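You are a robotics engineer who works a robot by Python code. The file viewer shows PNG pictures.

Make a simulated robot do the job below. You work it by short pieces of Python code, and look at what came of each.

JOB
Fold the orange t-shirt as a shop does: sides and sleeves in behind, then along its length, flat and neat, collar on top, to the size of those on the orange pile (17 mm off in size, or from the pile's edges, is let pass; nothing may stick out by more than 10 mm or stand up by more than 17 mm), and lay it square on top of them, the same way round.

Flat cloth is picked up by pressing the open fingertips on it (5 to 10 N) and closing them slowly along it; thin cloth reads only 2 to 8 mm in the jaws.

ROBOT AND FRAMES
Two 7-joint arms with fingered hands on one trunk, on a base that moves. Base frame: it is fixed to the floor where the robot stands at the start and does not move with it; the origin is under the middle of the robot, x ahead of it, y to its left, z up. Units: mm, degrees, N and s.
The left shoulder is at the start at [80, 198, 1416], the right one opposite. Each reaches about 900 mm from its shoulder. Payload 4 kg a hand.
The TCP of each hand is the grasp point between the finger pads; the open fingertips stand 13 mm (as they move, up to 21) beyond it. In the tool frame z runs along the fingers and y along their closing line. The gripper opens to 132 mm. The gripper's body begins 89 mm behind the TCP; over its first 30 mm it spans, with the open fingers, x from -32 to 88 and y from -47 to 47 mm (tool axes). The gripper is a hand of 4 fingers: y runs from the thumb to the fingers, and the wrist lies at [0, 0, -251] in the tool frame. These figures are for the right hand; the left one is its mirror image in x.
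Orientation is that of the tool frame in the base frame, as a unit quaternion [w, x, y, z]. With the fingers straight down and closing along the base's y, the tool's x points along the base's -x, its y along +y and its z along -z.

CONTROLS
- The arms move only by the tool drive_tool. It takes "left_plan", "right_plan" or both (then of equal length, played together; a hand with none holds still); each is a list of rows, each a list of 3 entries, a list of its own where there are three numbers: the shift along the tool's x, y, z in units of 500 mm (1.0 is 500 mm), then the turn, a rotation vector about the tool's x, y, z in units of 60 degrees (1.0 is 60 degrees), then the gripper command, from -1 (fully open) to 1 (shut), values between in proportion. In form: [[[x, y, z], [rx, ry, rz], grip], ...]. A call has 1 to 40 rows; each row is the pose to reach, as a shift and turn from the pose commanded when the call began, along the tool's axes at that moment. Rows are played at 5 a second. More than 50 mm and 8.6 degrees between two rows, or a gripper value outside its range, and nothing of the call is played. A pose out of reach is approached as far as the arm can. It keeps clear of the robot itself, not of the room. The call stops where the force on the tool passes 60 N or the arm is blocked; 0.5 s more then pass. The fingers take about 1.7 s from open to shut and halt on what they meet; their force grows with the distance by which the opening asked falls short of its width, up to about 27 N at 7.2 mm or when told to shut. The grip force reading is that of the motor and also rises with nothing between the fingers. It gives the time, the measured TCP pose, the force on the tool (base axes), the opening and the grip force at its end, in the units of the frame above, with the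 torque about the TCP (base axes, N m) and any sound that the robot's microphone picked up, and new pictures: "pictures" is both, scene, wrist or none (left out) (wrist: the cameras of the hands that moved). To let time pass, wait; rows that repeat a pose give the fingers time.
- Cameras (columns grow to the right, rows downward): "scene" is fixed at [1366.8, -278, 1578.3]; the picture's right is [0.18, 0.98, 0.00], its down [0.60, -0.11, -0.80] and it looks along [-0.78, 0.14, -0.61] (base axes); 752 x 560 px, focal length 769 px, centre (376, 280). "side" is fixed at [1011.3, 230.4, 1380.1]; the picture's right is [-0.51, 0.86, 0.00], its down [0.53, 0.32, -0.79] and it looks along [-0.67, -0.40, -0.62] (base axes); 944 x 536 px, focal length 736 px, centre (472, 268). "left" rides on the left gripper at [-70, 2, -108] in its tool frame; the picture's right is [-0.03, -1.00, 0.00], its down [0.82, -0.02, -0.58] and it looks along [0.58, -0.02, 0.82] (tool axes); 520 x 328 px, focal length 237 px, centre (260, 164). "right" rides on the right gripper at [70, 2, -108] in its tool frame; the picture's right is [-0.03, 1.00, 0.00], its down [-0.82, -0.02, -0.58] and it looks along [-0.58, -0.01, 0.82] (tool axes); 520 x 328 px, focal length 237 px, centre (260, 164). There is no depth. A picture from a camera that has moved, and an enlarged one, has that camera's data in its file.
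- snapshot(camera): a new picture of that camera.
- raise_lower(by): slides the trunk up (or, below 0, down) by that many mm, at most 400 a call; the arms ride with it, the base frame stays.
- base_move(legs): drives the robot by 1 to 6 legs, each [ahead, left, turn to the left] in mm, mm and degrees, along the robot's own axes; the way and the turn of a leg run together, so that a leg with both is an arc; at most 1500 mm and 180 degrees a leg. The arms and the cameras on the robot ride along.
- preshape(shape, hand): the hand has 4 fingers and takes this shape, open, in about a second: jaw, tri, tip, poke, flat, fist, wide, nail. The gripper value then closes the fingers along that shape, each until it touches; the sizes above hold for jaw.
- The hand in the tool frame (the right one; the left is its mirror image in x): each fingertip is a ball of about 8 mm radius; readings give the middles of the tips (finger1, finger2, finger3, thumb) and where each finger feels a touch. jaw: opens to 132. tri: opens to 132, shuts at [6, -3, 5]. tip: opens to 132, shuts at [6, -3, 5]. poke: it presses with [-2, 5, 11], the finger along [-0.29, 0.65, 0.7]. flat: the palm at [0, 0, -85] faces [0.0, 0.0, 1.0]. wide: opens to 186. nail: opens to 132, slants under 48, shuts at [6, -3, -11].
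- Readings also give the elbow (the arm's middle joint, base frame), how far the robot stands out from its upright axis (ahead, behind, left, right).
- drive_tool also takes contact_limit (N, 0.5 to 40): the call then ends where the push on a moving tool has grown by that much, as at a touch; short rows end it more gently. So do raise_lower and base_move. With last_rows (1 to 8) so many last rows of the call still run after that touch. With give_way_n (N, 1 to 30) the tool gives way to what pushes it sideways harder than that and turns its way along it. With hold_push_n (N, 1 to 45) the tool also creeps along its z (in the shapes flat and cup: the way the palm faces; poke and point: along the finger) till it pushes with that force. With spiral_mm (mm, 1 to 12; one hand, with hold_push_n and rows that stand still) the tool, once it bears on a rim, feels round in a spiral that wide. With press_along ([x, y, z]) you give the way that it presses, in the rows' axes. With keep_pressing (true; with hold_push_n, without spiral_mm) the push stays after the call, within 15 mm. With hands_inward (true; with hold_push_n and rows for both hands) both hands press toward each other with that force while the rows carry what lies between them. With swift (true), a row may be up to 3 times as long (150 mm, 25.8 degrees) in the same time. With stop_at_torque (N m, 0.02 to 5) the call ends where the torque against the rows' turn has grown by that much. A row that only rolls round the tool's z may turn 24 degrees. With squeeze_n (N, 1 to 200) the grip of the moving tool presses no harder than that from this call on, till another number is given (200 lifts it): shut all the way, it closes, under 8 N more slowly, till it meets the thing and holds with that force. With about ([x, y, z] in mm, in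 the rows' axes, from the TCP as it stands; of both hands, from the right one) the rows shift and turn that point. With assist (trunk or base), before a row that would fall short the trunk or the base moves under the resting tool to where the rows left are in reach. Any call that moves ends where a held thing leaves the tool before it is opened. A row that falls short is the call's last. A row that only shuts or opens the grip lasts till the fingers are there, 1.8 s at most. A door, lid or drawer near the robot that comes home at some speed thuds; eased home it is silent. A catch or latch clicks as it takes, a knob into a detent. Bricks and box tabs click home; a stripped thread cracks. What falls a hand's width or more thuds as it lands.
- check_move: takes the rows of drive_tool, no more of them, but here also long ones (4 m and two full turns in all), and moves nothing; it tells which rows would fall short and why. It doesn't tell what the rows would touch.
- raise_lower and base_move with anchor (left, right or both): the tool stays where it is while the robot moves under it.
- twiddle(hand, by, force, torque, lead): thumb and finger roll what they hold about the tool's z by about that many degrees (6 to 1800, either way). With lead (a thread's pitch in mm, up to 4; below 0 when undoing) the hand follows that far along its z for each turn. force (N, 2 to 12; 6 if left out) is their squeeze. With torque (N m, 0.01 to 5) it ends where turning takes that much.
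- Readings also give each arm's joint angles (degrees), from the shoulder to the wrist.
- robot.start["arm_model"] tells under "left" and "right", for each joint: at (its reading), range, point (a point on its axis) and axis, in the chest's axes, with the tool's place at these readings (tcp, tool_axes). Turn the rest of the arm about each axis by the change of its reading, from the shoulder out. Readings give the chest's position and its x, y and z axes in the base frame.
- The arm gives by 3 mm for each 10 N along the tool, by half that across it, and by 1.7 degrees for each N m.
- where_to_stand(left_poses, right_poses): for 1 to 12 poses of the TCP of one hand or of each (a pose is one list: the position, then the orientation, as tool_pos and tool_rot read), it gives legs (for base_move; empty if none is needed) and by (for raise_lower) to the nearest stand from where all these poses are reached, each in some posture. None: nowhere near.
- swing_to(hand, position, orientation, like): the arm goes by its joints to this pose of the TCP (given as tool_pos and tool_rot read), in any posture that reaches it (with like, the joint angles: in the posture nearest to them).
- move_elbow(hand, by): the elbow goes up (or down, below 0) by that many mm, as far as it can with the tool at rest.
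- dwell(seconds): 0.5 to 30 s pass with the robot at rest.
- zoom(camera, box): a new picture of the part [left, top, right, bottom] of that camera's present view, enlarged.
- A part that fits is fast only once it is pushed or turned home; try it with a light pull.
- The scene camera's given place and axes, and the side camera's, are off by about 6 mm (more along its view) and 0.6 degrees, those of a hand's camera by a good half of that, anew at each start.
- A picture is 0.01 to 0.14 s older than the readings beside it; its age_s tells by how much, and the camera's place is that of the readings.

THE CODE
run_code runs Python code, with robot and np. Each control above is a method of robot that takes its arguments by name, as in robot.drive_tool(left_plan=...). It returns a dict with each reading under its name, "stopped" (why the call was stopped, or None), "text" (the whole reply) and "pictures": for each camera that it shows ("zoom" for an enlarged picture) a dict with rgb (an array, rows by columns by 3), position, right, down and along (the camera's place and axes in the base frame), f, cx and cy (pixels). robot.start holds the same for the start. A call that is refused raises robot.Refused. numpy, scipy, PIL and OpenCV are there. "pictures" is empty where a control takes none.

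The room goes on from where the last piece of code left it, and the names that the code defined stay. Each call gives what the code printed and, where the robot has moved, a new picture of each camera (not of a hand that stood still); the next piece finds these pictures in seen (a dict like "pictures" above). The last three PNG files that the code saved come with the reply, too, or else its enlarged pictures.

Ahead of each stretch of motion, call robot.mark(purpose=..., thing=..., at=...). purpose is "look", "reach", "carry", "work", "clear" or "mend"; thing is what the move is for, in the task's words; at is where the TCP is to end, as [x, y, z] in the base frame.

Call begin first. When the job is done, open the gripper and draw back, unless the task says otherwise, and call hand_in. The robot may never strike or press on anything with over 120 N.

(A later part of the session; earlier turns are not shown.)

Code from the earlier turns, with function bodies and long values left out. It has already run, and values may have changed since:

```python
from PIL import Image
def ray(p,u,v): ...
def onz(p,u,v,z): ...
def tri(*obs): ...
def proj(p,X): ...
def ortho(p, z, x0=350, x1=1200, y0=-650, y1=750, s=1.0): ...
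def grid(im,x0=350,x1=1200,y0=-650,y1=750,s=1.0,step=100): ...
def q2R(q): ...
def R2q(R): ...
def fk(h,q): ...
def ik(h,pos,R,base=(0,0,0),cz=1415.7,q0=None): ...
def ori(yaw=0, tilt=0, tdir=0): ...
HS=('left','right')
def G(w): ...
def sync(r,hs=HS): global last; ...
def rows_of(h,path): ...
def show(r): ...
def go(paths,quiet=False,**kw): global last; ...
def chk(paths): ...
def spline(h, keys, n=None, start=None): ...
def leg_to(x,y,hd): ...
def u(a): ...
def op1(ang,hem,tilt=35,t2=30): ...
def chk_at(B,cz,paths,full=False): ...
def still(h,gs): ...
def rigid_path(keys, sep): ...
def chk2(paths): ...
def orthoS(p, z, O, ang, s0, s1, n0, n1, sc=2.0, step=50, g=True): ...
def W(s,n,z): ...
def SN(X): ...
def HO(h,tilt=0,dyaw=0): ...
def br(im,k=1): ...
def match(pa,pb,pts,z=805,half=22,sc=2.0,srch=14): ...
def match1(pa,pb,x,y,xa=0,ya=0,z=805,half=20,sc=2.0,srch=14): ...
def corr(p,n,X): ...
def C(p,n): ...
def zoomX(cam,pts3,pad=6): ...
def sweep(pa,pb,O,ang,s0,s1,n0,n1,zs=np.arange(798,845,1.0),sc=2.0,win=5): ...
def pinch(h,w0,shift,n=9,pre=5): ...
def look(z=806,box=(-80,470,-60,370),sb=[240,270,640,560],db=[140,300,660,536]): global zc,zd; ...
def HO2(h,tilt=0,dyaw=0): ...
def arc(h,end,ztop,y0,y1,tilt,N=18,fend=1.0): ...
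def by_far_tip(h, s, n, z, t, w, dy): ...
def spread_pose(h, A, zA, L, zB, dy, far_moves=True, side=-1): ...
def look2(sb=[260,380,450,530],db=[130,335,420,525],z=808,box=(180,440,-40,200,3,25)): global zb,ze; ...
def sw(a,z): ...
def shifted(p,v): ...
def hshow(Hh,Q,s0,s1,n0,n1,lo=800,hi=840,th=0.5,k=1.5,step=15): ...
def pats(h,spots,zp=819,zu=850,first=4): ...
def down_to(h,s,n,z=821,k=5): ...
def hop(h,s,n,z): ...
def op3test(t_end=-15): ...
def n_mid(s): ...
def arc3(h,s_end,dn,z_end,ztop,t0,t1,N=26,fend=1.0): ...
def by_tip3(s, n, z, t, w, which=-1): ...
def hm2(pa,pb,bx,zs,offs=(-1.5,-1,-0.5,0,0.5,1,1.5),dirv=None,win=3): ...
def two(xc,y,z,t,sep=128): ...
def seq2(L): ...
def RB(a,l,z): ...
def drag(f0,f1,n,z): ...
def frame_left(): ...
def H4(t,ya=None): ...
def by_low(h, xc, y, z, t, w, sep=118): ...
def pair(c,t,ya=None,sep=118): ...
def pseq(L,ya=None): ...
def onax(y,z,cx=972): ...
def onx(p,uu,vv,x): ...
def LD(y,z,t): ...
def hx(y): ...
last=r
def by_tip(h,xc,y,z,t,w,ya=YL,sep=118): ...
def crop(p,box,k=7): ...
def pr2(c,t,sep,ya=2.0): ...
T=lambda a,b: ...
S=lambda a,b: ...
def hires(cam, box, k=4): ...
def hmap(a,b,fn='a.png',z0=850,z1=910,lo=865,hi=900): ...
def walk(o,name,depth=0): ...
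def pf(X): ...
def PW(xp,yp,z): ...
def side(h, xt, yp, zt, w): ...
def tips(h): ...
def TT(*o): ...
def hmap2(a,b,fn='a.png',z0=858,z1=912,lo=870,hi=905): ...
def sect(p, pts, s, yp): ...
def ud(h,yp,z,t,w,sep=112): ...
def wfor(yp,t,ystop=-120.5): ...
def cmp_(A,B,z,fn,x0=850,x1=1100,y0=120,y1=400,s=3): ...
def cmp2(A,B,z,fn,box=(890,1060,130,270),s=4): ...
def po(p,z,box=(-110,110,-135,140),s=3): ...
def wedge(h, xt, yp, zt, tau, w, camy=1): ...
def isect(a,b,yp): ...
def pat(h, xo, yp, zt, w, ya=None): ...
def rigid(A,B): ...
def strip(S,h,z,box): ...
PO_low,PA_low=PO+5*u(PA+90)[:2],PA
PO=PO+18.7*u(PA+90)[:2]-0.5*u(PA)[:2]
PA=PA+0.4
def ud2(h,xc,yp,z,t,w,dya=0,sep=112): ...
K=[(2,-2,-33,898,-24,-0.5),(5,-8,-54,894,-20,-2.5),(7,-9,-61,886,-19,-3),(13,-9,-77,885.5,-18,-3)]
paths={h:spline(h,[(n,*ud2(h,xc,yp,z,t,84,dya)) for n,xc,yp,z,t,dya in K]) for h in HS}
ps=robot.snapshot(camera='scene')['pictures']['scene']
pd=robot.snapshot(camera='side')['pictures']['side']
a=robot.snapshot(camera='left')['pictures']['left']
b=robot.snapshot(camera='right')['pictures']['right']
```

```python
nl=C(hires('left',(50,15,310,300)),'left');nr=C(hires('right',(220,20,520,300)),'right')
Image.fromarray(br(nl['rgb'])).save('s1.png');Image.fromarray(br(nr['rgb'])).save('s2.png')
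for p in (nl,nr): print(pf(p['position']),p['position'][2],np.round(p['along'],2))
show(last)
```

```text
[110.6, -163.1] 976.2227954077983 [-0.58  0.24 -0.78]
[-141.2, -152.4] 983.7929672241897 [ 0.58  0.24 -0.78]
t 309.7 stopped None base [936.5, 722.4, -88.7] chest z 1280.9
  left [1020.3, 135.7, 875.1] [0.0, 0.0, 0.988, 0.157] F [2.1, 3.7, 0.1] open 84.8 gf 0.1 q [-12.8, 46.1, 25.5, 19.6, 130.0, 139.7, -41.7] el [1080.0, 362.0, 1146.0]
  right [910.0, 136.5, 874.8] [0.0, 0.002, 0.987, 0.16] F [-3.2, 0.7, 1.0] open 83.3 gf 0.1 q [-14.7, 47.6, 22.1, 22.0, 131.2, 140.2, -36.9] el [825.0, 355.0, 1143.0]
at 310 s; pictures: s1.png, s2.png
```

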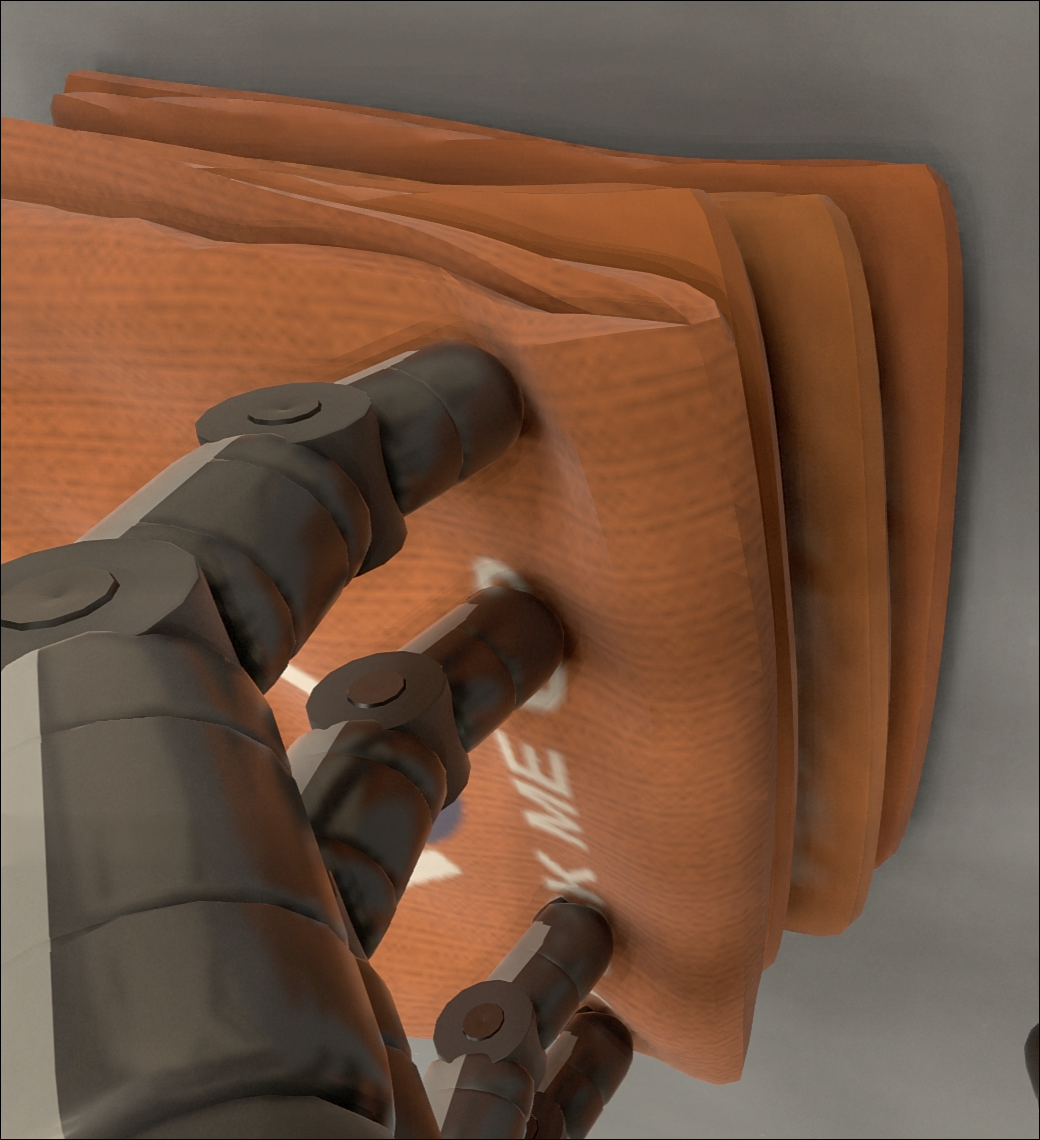

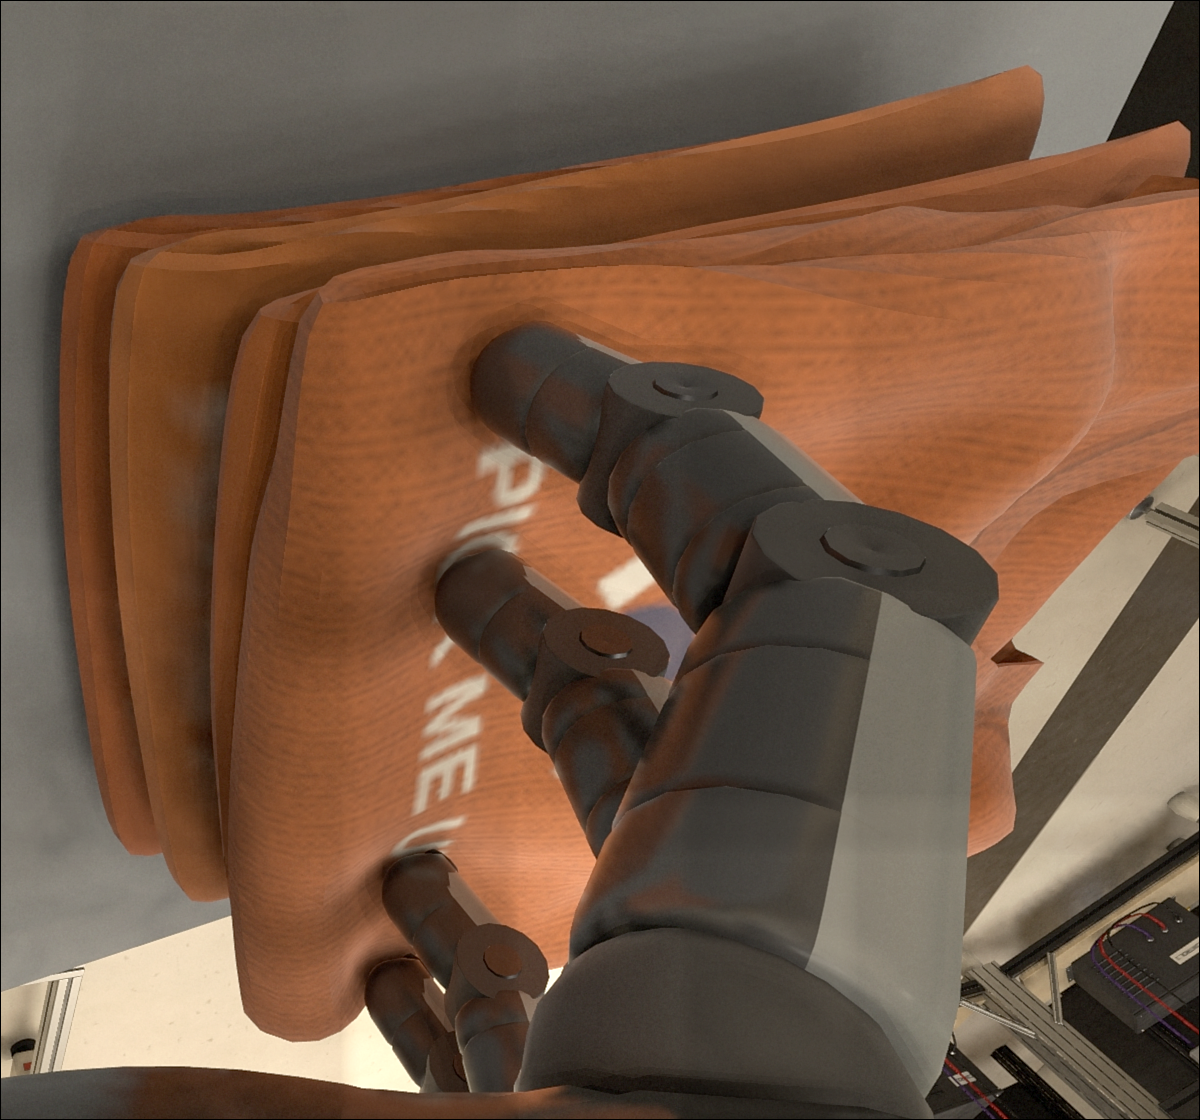

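```python
P_={'nose near':((735,1080),(320,292)),'nose far':((716,317),(275,1036)),'top near':((770,965),(262,314)),'mid far':((830,199),(195,897)),'mid near':((845,932),(135,255)),'bot far':((930,168),(125,850)),'bot near':((885,862),(85,238))}
for k,(a_,b_) in P_.items(): print(k,TT((nl,*a_,1),(nr,*b_,1)))
for z in (850,857): print('top far',z,pf(onz(nl,700,192,z)))
for nm,p,pts in (('L nose',nl,[(720,320),(745,430),(762,560),(775,700),(770,860),(760,950),(742,1075)]),('R nose',nr,[(300,330),(275,430),(250,560),(232,700),(228,860),(245,1010)])):
    for z in (870,880,890): print(nm,z,[pf(onz(p,a_,b_,z)) for a_,b_ in pts])
for nm,p,pts in (('L top',nl,[(720,215),(760,330),(785,500),(797,700),(782,930)]),('R top',nr,[(243,345),(222,450),(210,620),(215,760),(226,860)])):
    for z in (850,): print(nm,z,[pf(onz(p,a_,b_,z)) for a_,b_ in pts])
for nm,p,pts in (('L mid',nl,[(850,225),(872,330),(886,520),(888,700),(866,900)]),('R mid',nr,[(120,285),(108,420),(120,600),(140,760),(165,860)])):
    for z in (832,): print(nm,z,[pf(onz(p,a_,b_,z)) for a_,b_ in pts])
for nm,p,pts in (('L bot',nl,[(950,195),(963,300),(955,520),(935,700),(905,835)]),('R bot',nr,[(68,270),(58,420),(70,600),(90,740),(108,830)])):
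    for z in (814,): print(nm,z,[pf(onz(p,a_,b_,z)) for a_,b_ in pts])
```

```text
nose near ([-97.3, -99.9, 876.4], [0.7, 0.7])
nose far ([75.6, -110.9, 877.7], [3.6, 3.6])
top near ([-86.5, -99.3, 853.9], [1.5, 1.5])
mid far ([80.0, -112.8, 834.4], [1.4, 1.4])
mid near ([-92.6, -112.6, 835.5], [0.7, 0.7])
bot far ([80.9, -124.5, 812.5], [0.2, 0.2])
bot near ([-90.0, -116.1, 813.5], [1.3, 1.3])
top far 850 [83.6, -100.8]
top far 857 [85.1, -104.2]
L nose 870 [[73.0, -111.6], [58.4, -113.8], [38.3, -114.7], [12.0, -114.9], [-27.2, -111.3], [-55.7, -107.2], [-106.7, -98.7]]
L nose 880 [[76.5, -116.5], [63.3, -118.4], [45.1, -119.2], [21.3, -119.5], [-14.3, -116.2], [-40.1, -112.4], [-86.2, -104.8]]
L nose 890 [[80.0, -121.3], [68.2, -123.0], [51.9, -123.8], [30.6, -124.0], [-1.3, -121.1], [-24.4, -117.7], [-65.8, -110.8]]
R nose 870 [[-89.7, -98.9], [-75.2, -102.7], [-53.3, -107.1], [-24.3, -111.2], [19.4, -113.6], [77.7, -111.4]]
R nose 880 [[-94.2, -103.6], [-81.0, -107.0], [-61.0, -111.1], [-34.6, -114.8], [5.3, -117.0], [58.5, -115.0]]
R nose 890 [[-98.8, -108.3], [-86.8, -111.4], [-68.8, -115.0], [-44.9, -118.4], [-8.9, -120.4], [39.3, -118.6]]
L top 850 [[80.7, -103.5], [64.9, -108.3], [37.0, -110.5], [-5.4, -110.4], [-76.9, -102.9]]
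R top 850 [[-80.1, -99.4], [-62.2, -103.7], [-26.3, -107.6], [12.4, -108.4], [47.4, -107.2]]
L mid 832 [[76.0, -116.6], [60.0, -120.0], [25.3, -122.5], [-17.0, -123.1], [-82.6, -117.8]]
R mid 832 [[-86.9, -113.9], [-63.0, -118.7], [-22.4, -120.8], [25.4, -121.0], [64.5, -117.9]]
L bot 814 [[77.2, -128.0], [60.3, -131.0], [16.9, -131.6], [-30.3, -129.1], [-77.0, -122.8]]
R bot 814 [[-85.0, -118.7], [-56.1, -124.8], [-11.9, -128.5], [32.7, -129.4], [68.4, -128.7]]
at 310 s; pictures: none, as the robot has not moved
```

```python
robot.mark(purpose='work',thing='orange t-shirt',at=[float(v) for v in ud2('left',0,-77,885.5,-18,84,-2)[0]])
r=go({h:spline(h,[(6,*ud2(h,0,-77,885.5,-18,84,-2))]) for h in HS})
for h in HS: print(h,tips(h))
nl2=C(hires('left',(50,15,310,300)),'left');nr2=C(hires('right',(220,20,520,300)),'right')
Image.fromarray(br(nl2['rgb'])).save('s1.png');Image.fromarray(br(nr2['rgb'])).save('s2.png')
```

```text
t 311.3 stopped None base [936.5, 722.3, -88.7] chest z 1280.9
  left [1030.5, 137.4, 874.8] [-0.002, -0.009, 0.987, 0.158] F [-1.1, 0.9, 1.4] open 84.8 gf 0.0 q [-11.7, 44.3, 27.7, 19.7, 129.2, 140.7, -42.5] el [1086.0, 364.0, 1143.0]
  right [920.0, 135.7, 874.6] [-0.002, -0.007, 0.988, 0.157] F [-2.7, 0.5, -0.8] open 83.3 gf 0.1 q [-15.8, 49.3, 19.9, 22.0, 131.9, 139.0, -35.9] el [831.0, 354.0, 1146.0]
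left [[73.2, -78.6, 884.9], [36.9, -77.5, 885.1], [33.7, -173.1, 854.8], [70.6, -174.6, 854.8]]
right [[-72.7, -73.8, 885.9], [-37.5, -75.4, 885.1], [-40.6, -170.4, 854.6], [-77.3, -168.2, 855.0]]
at 311 s; pictures: scene, right, left, side, s1.png, s2.png
```

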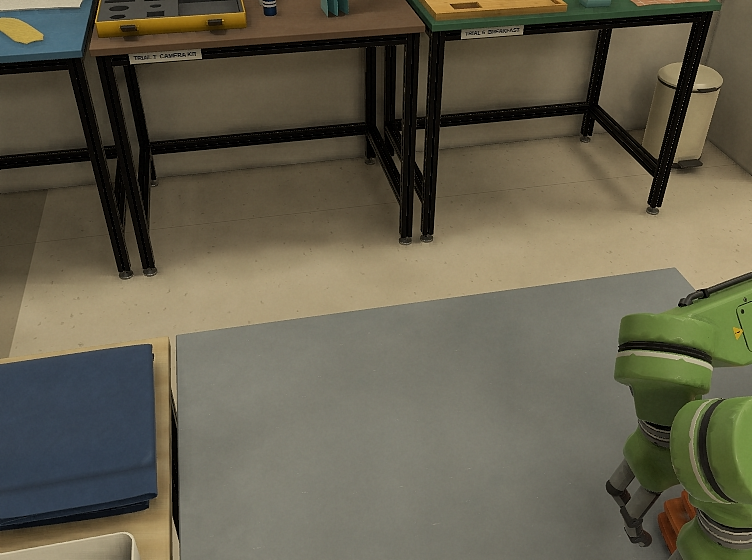

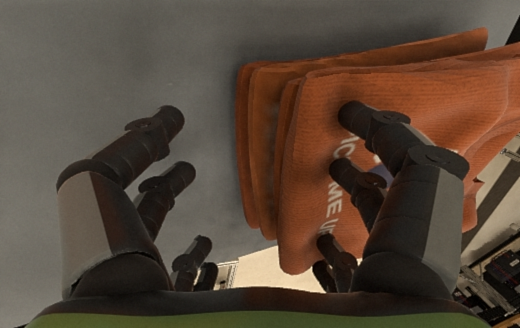

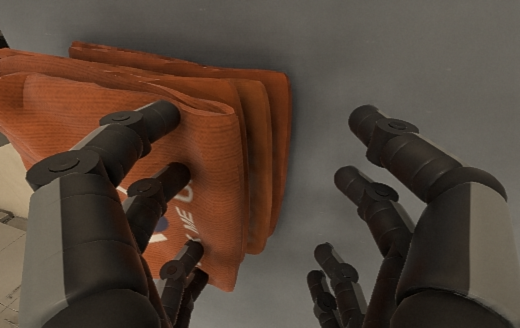

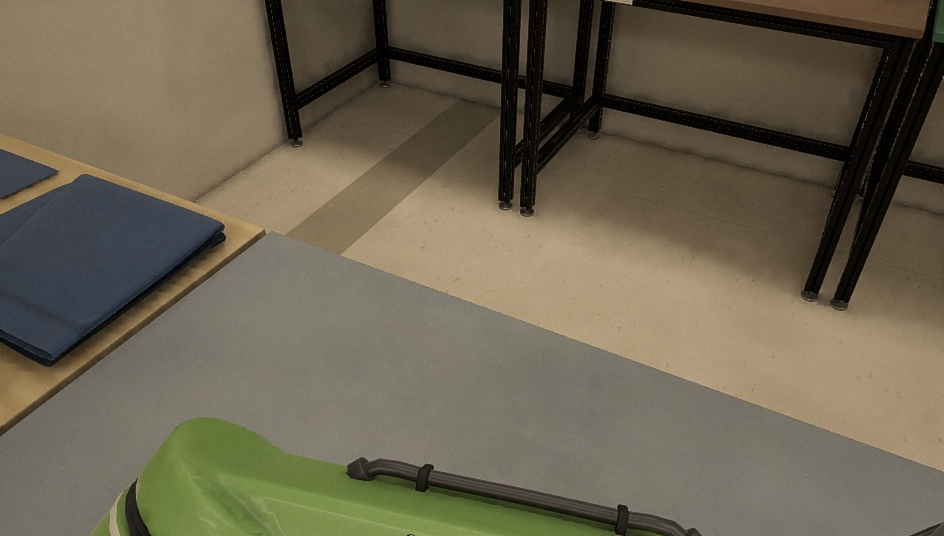

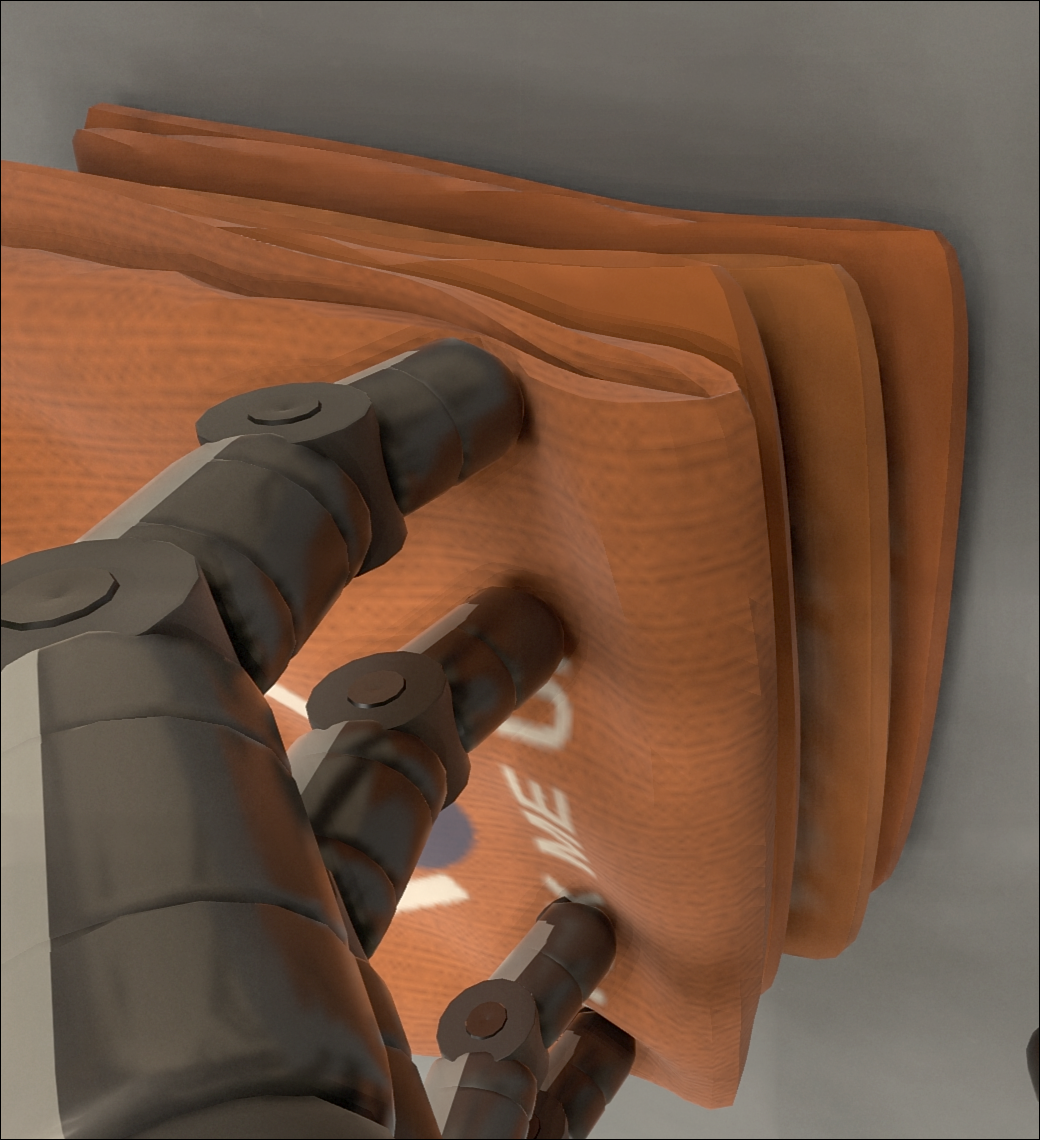

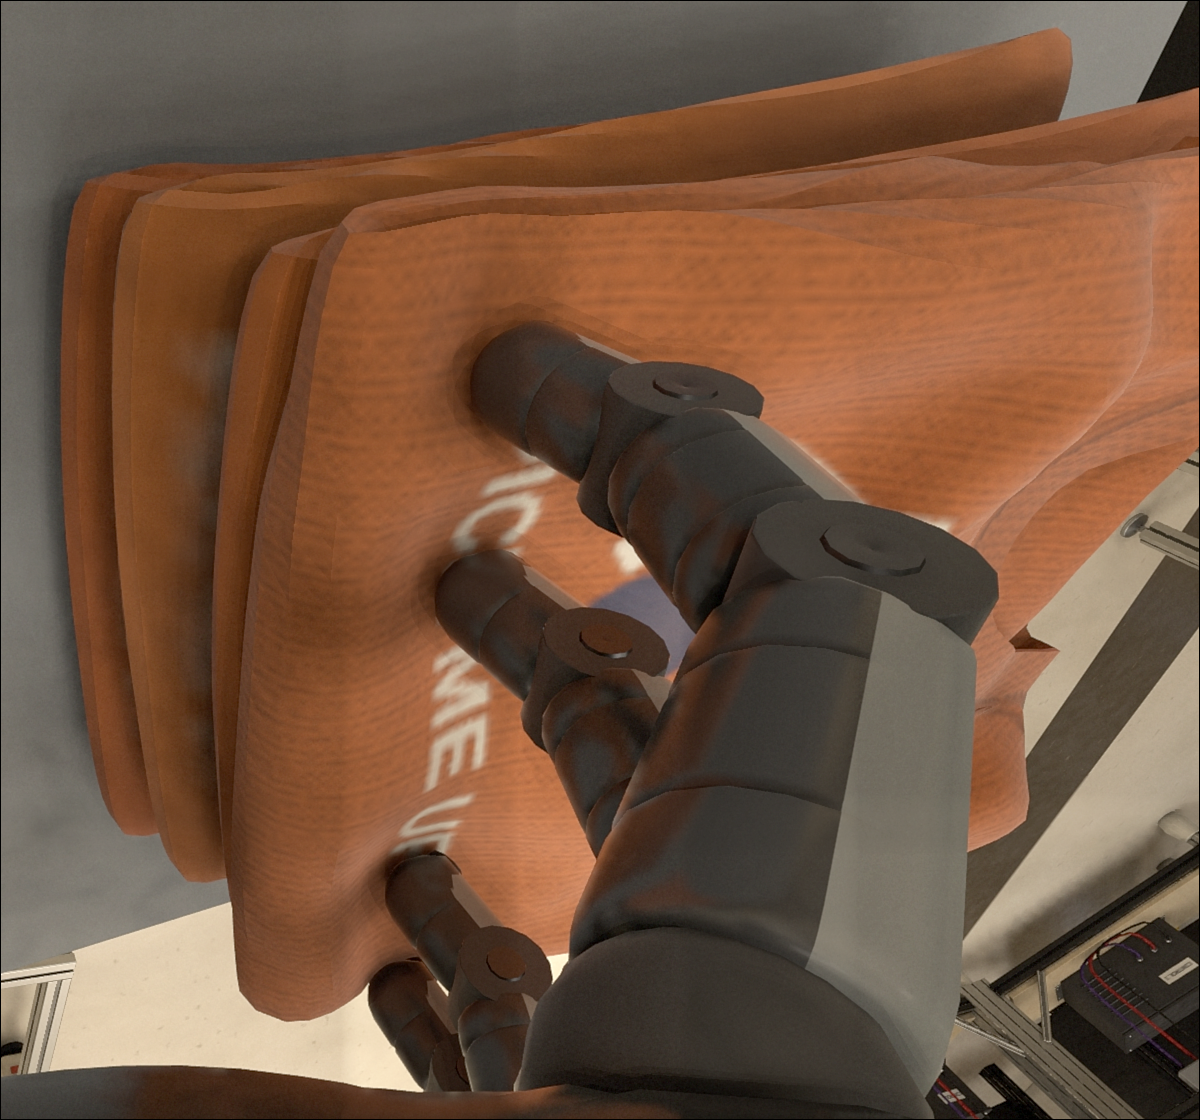

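```python
B0=last['robot x, y, heading']
for t in (-25,-30,-35):
    for cz in (1281,1240,1200):
        print(t,end=' ');chk_at(tuple(B0),cz,{h:[ud2(h,-10,-86,890,t,70,-3.5)[:2],ud2(h,-10,-86,885,t,4,-3.5)[:2],ud2(h,0,-88,893,t,4,0)[:2]] for h in HS})
print('push')
for t in (-10,-18):
    for cz in (1281,1240,1200):
        print(t,end=' ');chk_at(tuple(B0),cz,{h:[ud2(h,-3,-150,870,t,10,0,sep=105)[:2],ud2(h,-3,-145,815,t,10,0,sep=105)[:2],ud2(h,-3,-110,815,t,10,0,sep=105)[:2]] for h in HS})
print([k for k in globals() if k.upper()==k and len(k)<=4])
try: print('table z',ZT)
except Exception as e: print(e)
```

```text
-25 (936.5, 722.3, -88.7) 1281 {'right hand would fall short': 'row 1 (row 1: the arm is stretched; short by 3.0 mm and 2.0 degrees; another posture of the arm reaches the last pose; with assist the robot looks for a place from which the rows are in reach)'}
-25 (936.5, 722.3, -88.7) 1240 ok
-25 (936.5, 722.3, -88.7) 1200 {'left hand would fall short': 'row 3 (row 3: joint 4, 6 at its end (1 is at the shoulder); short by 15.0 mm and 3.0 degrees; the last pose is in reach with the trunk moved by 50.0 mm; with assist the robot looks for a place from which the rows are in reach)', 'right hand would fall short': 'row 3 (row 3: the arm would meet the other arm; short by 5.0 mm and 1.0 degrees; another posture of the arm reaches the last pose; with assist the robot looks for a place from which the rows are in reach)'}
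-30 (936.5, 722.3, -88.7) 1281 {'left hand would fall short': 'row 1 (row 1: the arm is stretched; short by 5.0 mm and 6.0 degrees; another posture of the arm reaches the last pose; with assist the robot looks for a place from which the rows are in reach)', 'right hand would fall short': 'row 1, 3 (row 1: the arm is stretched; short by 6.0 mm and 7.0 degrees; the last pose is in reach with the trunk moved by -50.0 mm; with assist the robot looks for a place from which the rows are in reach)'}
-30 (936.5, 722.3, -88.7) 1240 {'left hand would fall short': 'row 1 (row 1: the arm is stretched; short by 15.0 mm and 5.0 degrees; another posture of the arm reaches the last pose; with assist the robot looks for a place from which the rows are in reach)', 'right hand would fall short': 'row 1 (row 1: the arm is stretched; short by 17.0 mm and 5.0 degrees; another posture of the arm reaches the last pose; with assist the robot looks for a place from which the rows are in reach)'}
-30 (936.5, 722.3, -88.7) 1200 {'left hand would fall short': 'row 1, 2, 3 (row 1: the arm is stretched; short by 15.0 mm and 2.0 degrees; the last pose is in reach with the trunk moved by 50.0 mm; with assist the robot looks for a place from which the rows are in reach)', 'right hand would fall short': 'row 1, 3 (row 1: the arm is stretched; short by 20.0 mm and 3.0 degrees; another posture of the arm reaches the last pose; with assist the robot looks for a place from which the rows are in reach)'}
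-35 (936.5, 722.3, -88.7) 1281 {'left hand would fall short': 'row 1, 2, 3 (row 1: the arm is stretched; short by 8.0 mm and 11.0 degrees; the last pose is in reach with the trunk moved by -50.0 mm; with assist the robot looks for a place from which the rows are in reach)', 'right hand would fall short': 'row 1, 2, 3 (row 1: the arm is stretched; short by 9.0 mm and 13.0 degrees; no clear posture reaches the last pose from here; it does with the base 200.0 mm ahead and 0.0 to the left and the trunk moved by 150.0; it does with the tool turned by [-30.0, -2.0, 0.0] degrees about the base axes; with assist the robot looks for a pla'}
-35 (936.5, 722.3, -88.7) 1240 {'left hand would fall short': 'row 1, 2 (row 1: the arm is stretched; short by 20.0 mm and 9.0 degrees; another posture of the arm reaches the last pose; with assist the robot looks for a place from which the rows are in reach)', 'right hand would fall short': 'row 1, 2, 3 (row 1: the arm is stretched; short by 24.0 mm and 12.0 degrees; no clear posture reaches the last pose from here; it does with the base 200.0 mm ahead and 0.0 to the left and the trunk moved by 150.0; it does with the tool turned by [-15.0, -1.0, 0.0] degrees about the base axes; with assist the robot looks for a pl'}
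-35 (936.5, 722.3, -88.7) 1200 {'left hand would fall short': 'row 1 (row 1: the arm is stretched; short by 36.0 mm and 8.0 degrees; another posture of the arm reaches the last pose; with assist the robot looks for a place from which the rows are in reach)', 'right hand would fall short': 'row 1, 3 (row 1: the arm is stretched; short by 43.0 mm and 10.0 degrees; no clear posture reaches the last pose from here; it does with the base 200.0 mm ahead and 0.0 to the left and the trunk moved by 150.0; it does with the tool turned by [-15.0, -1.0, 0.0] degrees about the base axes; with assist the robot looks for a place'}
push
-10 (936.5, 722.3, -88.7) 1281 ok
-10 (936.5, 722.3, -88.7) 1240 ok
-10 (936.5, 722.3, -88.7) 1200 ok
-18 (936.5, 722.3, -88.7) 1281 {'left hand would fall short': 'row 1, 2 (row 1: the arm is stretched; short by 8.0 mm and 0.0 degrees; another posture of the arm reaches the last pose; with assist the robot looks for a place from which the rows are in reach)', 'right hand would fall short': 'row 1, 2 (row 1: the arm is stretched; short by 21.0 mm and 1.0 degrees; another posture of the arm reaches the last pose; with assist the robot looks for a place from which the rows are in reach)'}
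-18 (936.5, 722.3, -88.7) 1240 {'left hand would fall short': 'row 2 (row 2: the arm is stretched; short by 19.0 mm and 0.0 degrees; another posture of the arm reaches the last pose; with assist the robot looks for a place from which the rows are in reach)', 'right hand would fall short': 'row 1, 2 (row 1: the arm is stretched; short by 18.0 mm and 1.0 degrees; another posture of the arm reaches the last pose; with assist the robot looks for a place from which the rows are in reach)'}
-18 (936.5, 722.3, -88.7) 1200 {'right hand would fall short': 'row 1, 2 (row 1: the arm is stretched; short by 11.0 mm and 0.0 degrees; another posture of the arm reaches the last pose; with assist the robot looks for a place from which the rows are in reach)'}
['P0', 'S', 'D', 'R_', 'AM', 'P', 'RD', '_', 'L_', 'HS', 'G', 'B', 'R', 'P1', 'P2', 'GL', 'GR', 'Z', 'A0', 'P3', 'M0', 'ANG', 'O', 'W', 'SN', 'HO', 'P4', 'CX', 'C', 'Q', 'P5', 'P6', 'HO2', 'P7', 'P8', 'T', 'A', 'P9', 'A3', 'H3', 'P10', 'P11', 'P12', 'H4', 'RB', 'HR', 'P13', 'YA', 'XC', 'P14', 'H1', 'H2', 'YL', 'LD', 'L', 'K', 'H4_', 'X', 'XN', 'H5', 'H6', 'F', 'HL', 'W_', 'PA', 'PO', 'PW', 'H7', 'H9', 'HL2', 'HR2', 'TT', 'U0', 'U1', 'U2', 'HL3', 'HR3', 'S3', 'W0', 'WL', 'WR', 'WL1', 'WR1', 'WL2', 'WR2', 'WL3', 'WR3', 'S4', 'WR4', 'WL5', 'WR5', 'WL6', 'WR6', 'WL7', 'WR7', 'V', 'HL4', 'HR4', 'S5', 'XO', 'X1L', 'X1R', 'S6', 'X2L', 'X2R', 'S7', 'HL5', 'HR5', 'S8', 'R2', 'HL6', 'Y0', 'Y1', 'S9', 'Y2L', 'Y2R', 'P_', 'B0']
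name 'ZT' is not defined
at 311 s; pictures: scene, side
```

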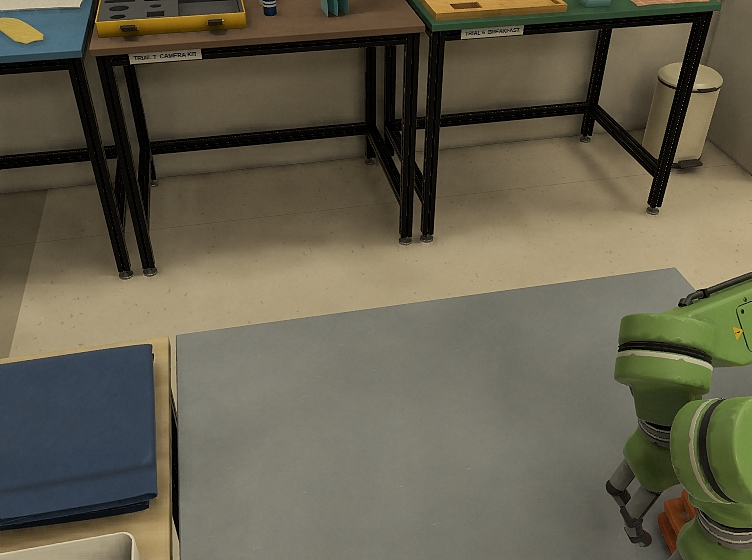

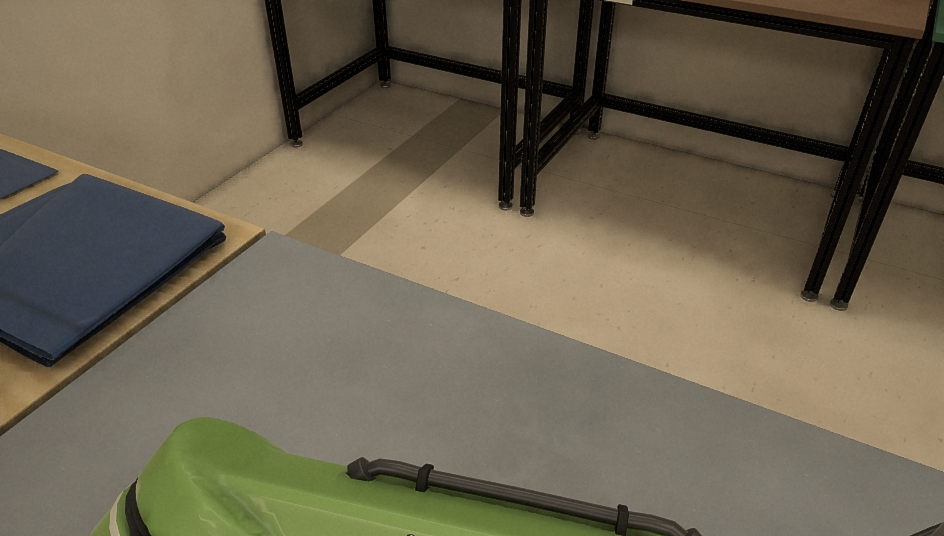

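```python
def pinch_path(h):
    dz=-1.0 if h=='right' else 0
    p=spline(h,[(3,*ud2(h,-5,-81,893,-21,66,-3)),(6,*ud2(h,-10,-86,887+dz,-24,46,-3.5))])
    for w,t,z in ((41,-24.5,885.5),(36,-25,885),(31,-25.5,885),(26,-26,885),(21,-26.5,885),(16,-27,885),(12,-27,885.5),(8,-27,886)):
        p.append(ud2(h,-10,-86,z+dz,t,w,-3.5))
    p.append(p[-1])
    return p
pp={h:pinch_path(h) for h in HS}
chk2(pp)
```

```text
ok
at 311 s; pictures: scene, side
```

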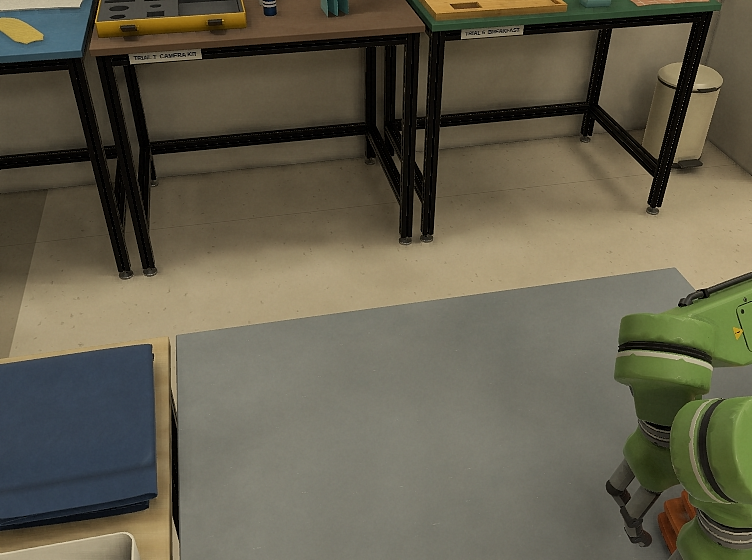

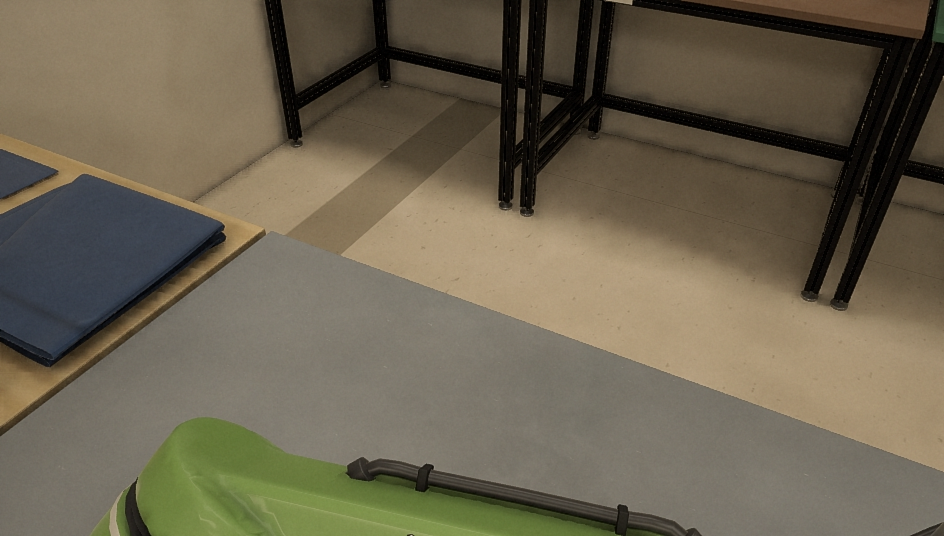

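```python
robot.mark(purpose='reach',thing='orange t-shirt',at=[float(v) for v in pp['left'][-1][0]])
r=go({h:pp[h][:12] for h in HS})
for h in HS: print(h,tips(h))
a=C(hires('left',(130,40,390,280)),'left');b=C(hires('right',(130,40,390,280)),'right')
Image.fromarray(br(a['rgb'])).save('s1.png');Image.fromarray(br(b['rgb'])).save('s2.png')
```

```text
t 314.3 stopped None base [936.5, 722.3, -88.7] chest z 1280.3
  left [1019.8, 159.0, 883.0] [-0.003, 0.004, 0.972, 0.234] F [0.2, -0.3, -0.8] open 13.3 gf 5.4 q [-12.6, 55.9, 17.2, 11.9, 127.7, 145.0, -46.4] el [1078.1, 343.0, 1172.0]
  right [909.7, 159.7, 881.9] [0.002, 0.007, 0.972, 0.237] F [-2.8, 0.4, 1.4] open 13.9 gf 6.2 q [-14.2, 57.5, 14.4, 12.6, 131.4, 143.5, -39.1] el [827.0, 337.0, 1172.0]
left [[62.8, -99.3, 884.4], [26.5, -96.9, 885.1], [25.4, -111.1, 877.9], [61.2, -114.1, 877.0]]
right [[-83.7, -91.0, 883.0], [-47.3, -93.0, 884.3], [-48.2, -106.4, 875.9], [-83.7, -103.9, 875.7]]
at 314 s; pictures: scene, right, left, side, s1.png, s2.png
```

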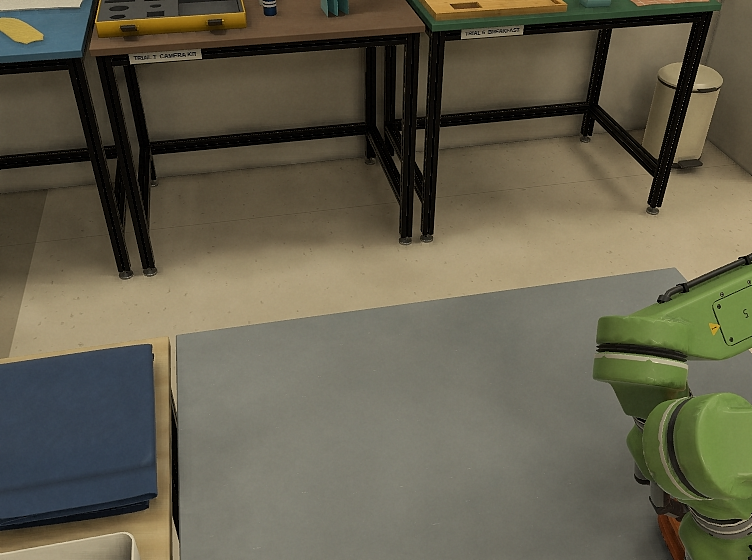

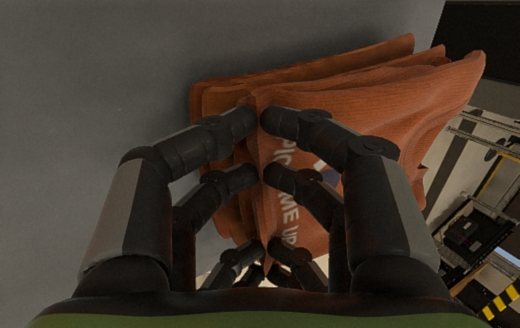

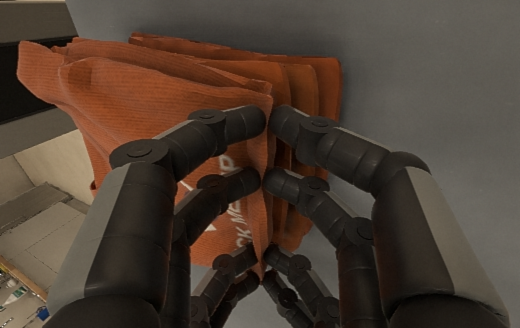

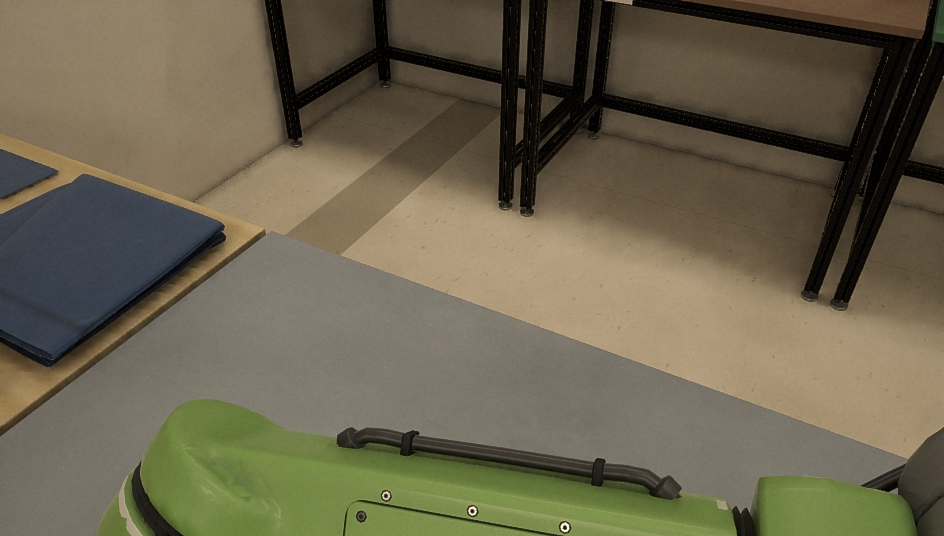

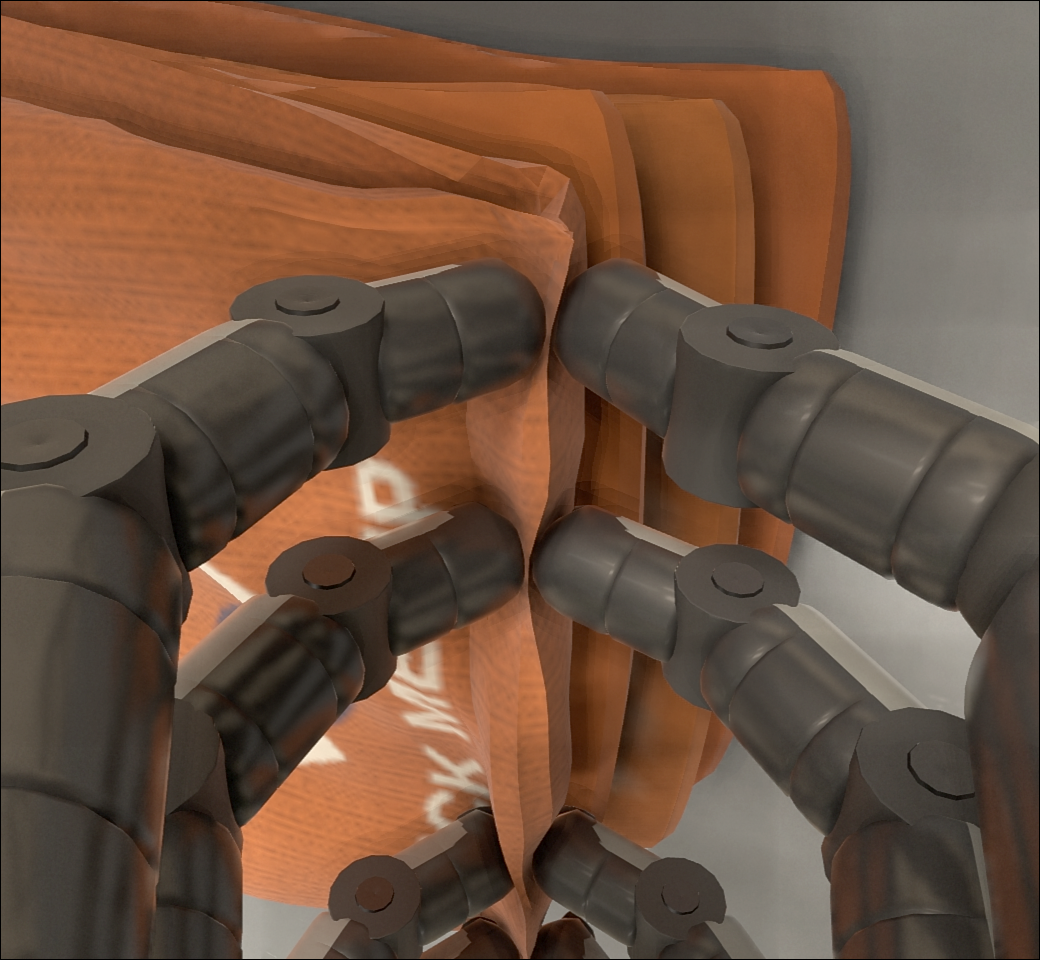

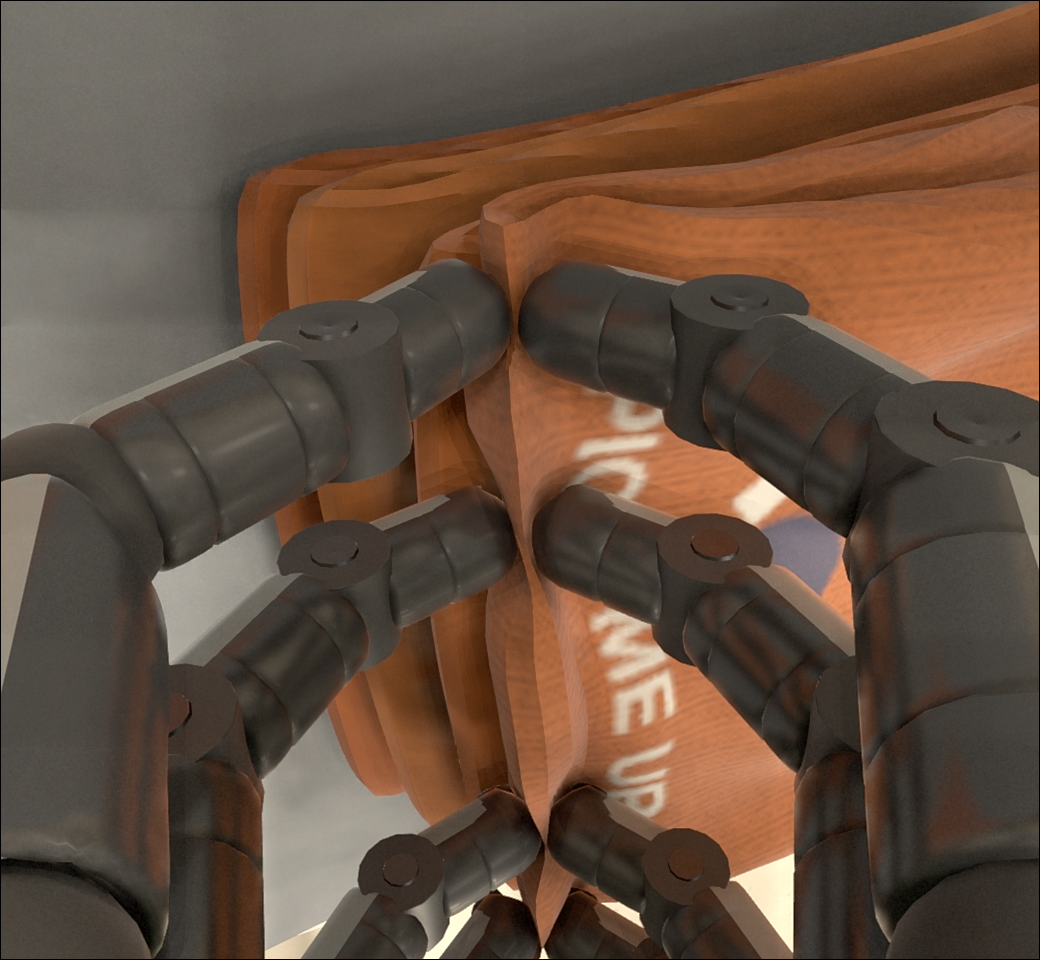

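```python
robot.mark(purpose='carry',thing='orange t-shirt',at=[float(v) for v in ud2('left',1,-86,886,-27,16,0)[0]])
pp={h:spline(h,[(2,*ud2(h,-8,-86,890,-27,16,-3)),(6,*ud2(h,1,-87,890,-27,16,0.3)),(8,*ud2(h,1,-87,886,-27,16,0.3))]) for h in HS}
if chk2(pp):
    r=go(pp)
    for h in HS: print(h,tips(h))
    a=C(hires('left',(10,20,370,280)),'left');b=C(hires('right',(160,20,520,280)),'right')
    Image.fromarray(br(a['rgb'])).save('s1.png');Image.fromarray(br(b['rgb'])).save('s2.png')
```

```text
ok
t 316.7 stopped None base [936.5, 722.3, -88.7] chest z 1280.3
  left [1032.1, 161.8, 884.0] [-0.006, -0.025, 0.972, 0.235] F [-1.8, 1.0, 2.8] open 8.6 gf 0.6 q [-11.0, 51.3, 23.8, 11.0, 126.5, 147.3, -46.0] el [1088.0, 349.0, 1167.0]
  right [921.9, 154.3, 883.1] [-0.008, -0.026, 0.971, 0.236] F [-1.9, 0.2, 0.5] open 8.6 gf 0.8 q [-15.9, 69.3, -2.9, 15.7, 133.4, 139.0, -38.3] el [840.0, 327.0, 1187.0]
left [[74.0, -91.0, 885.1], [38.5, -89.8, 885.5], [38.4, -111.7, 875.2], [75.7, -112.1, 873.4]]
right [[-72.1, -93.2, 883.8], [-36.0, -92.3, 883.4], [-36.1, -112.9, 872.6], [-72.6, -112.5, 873.3]]
at 317 s; pictures: scene, right, left, side, s1.png, s2.png
```

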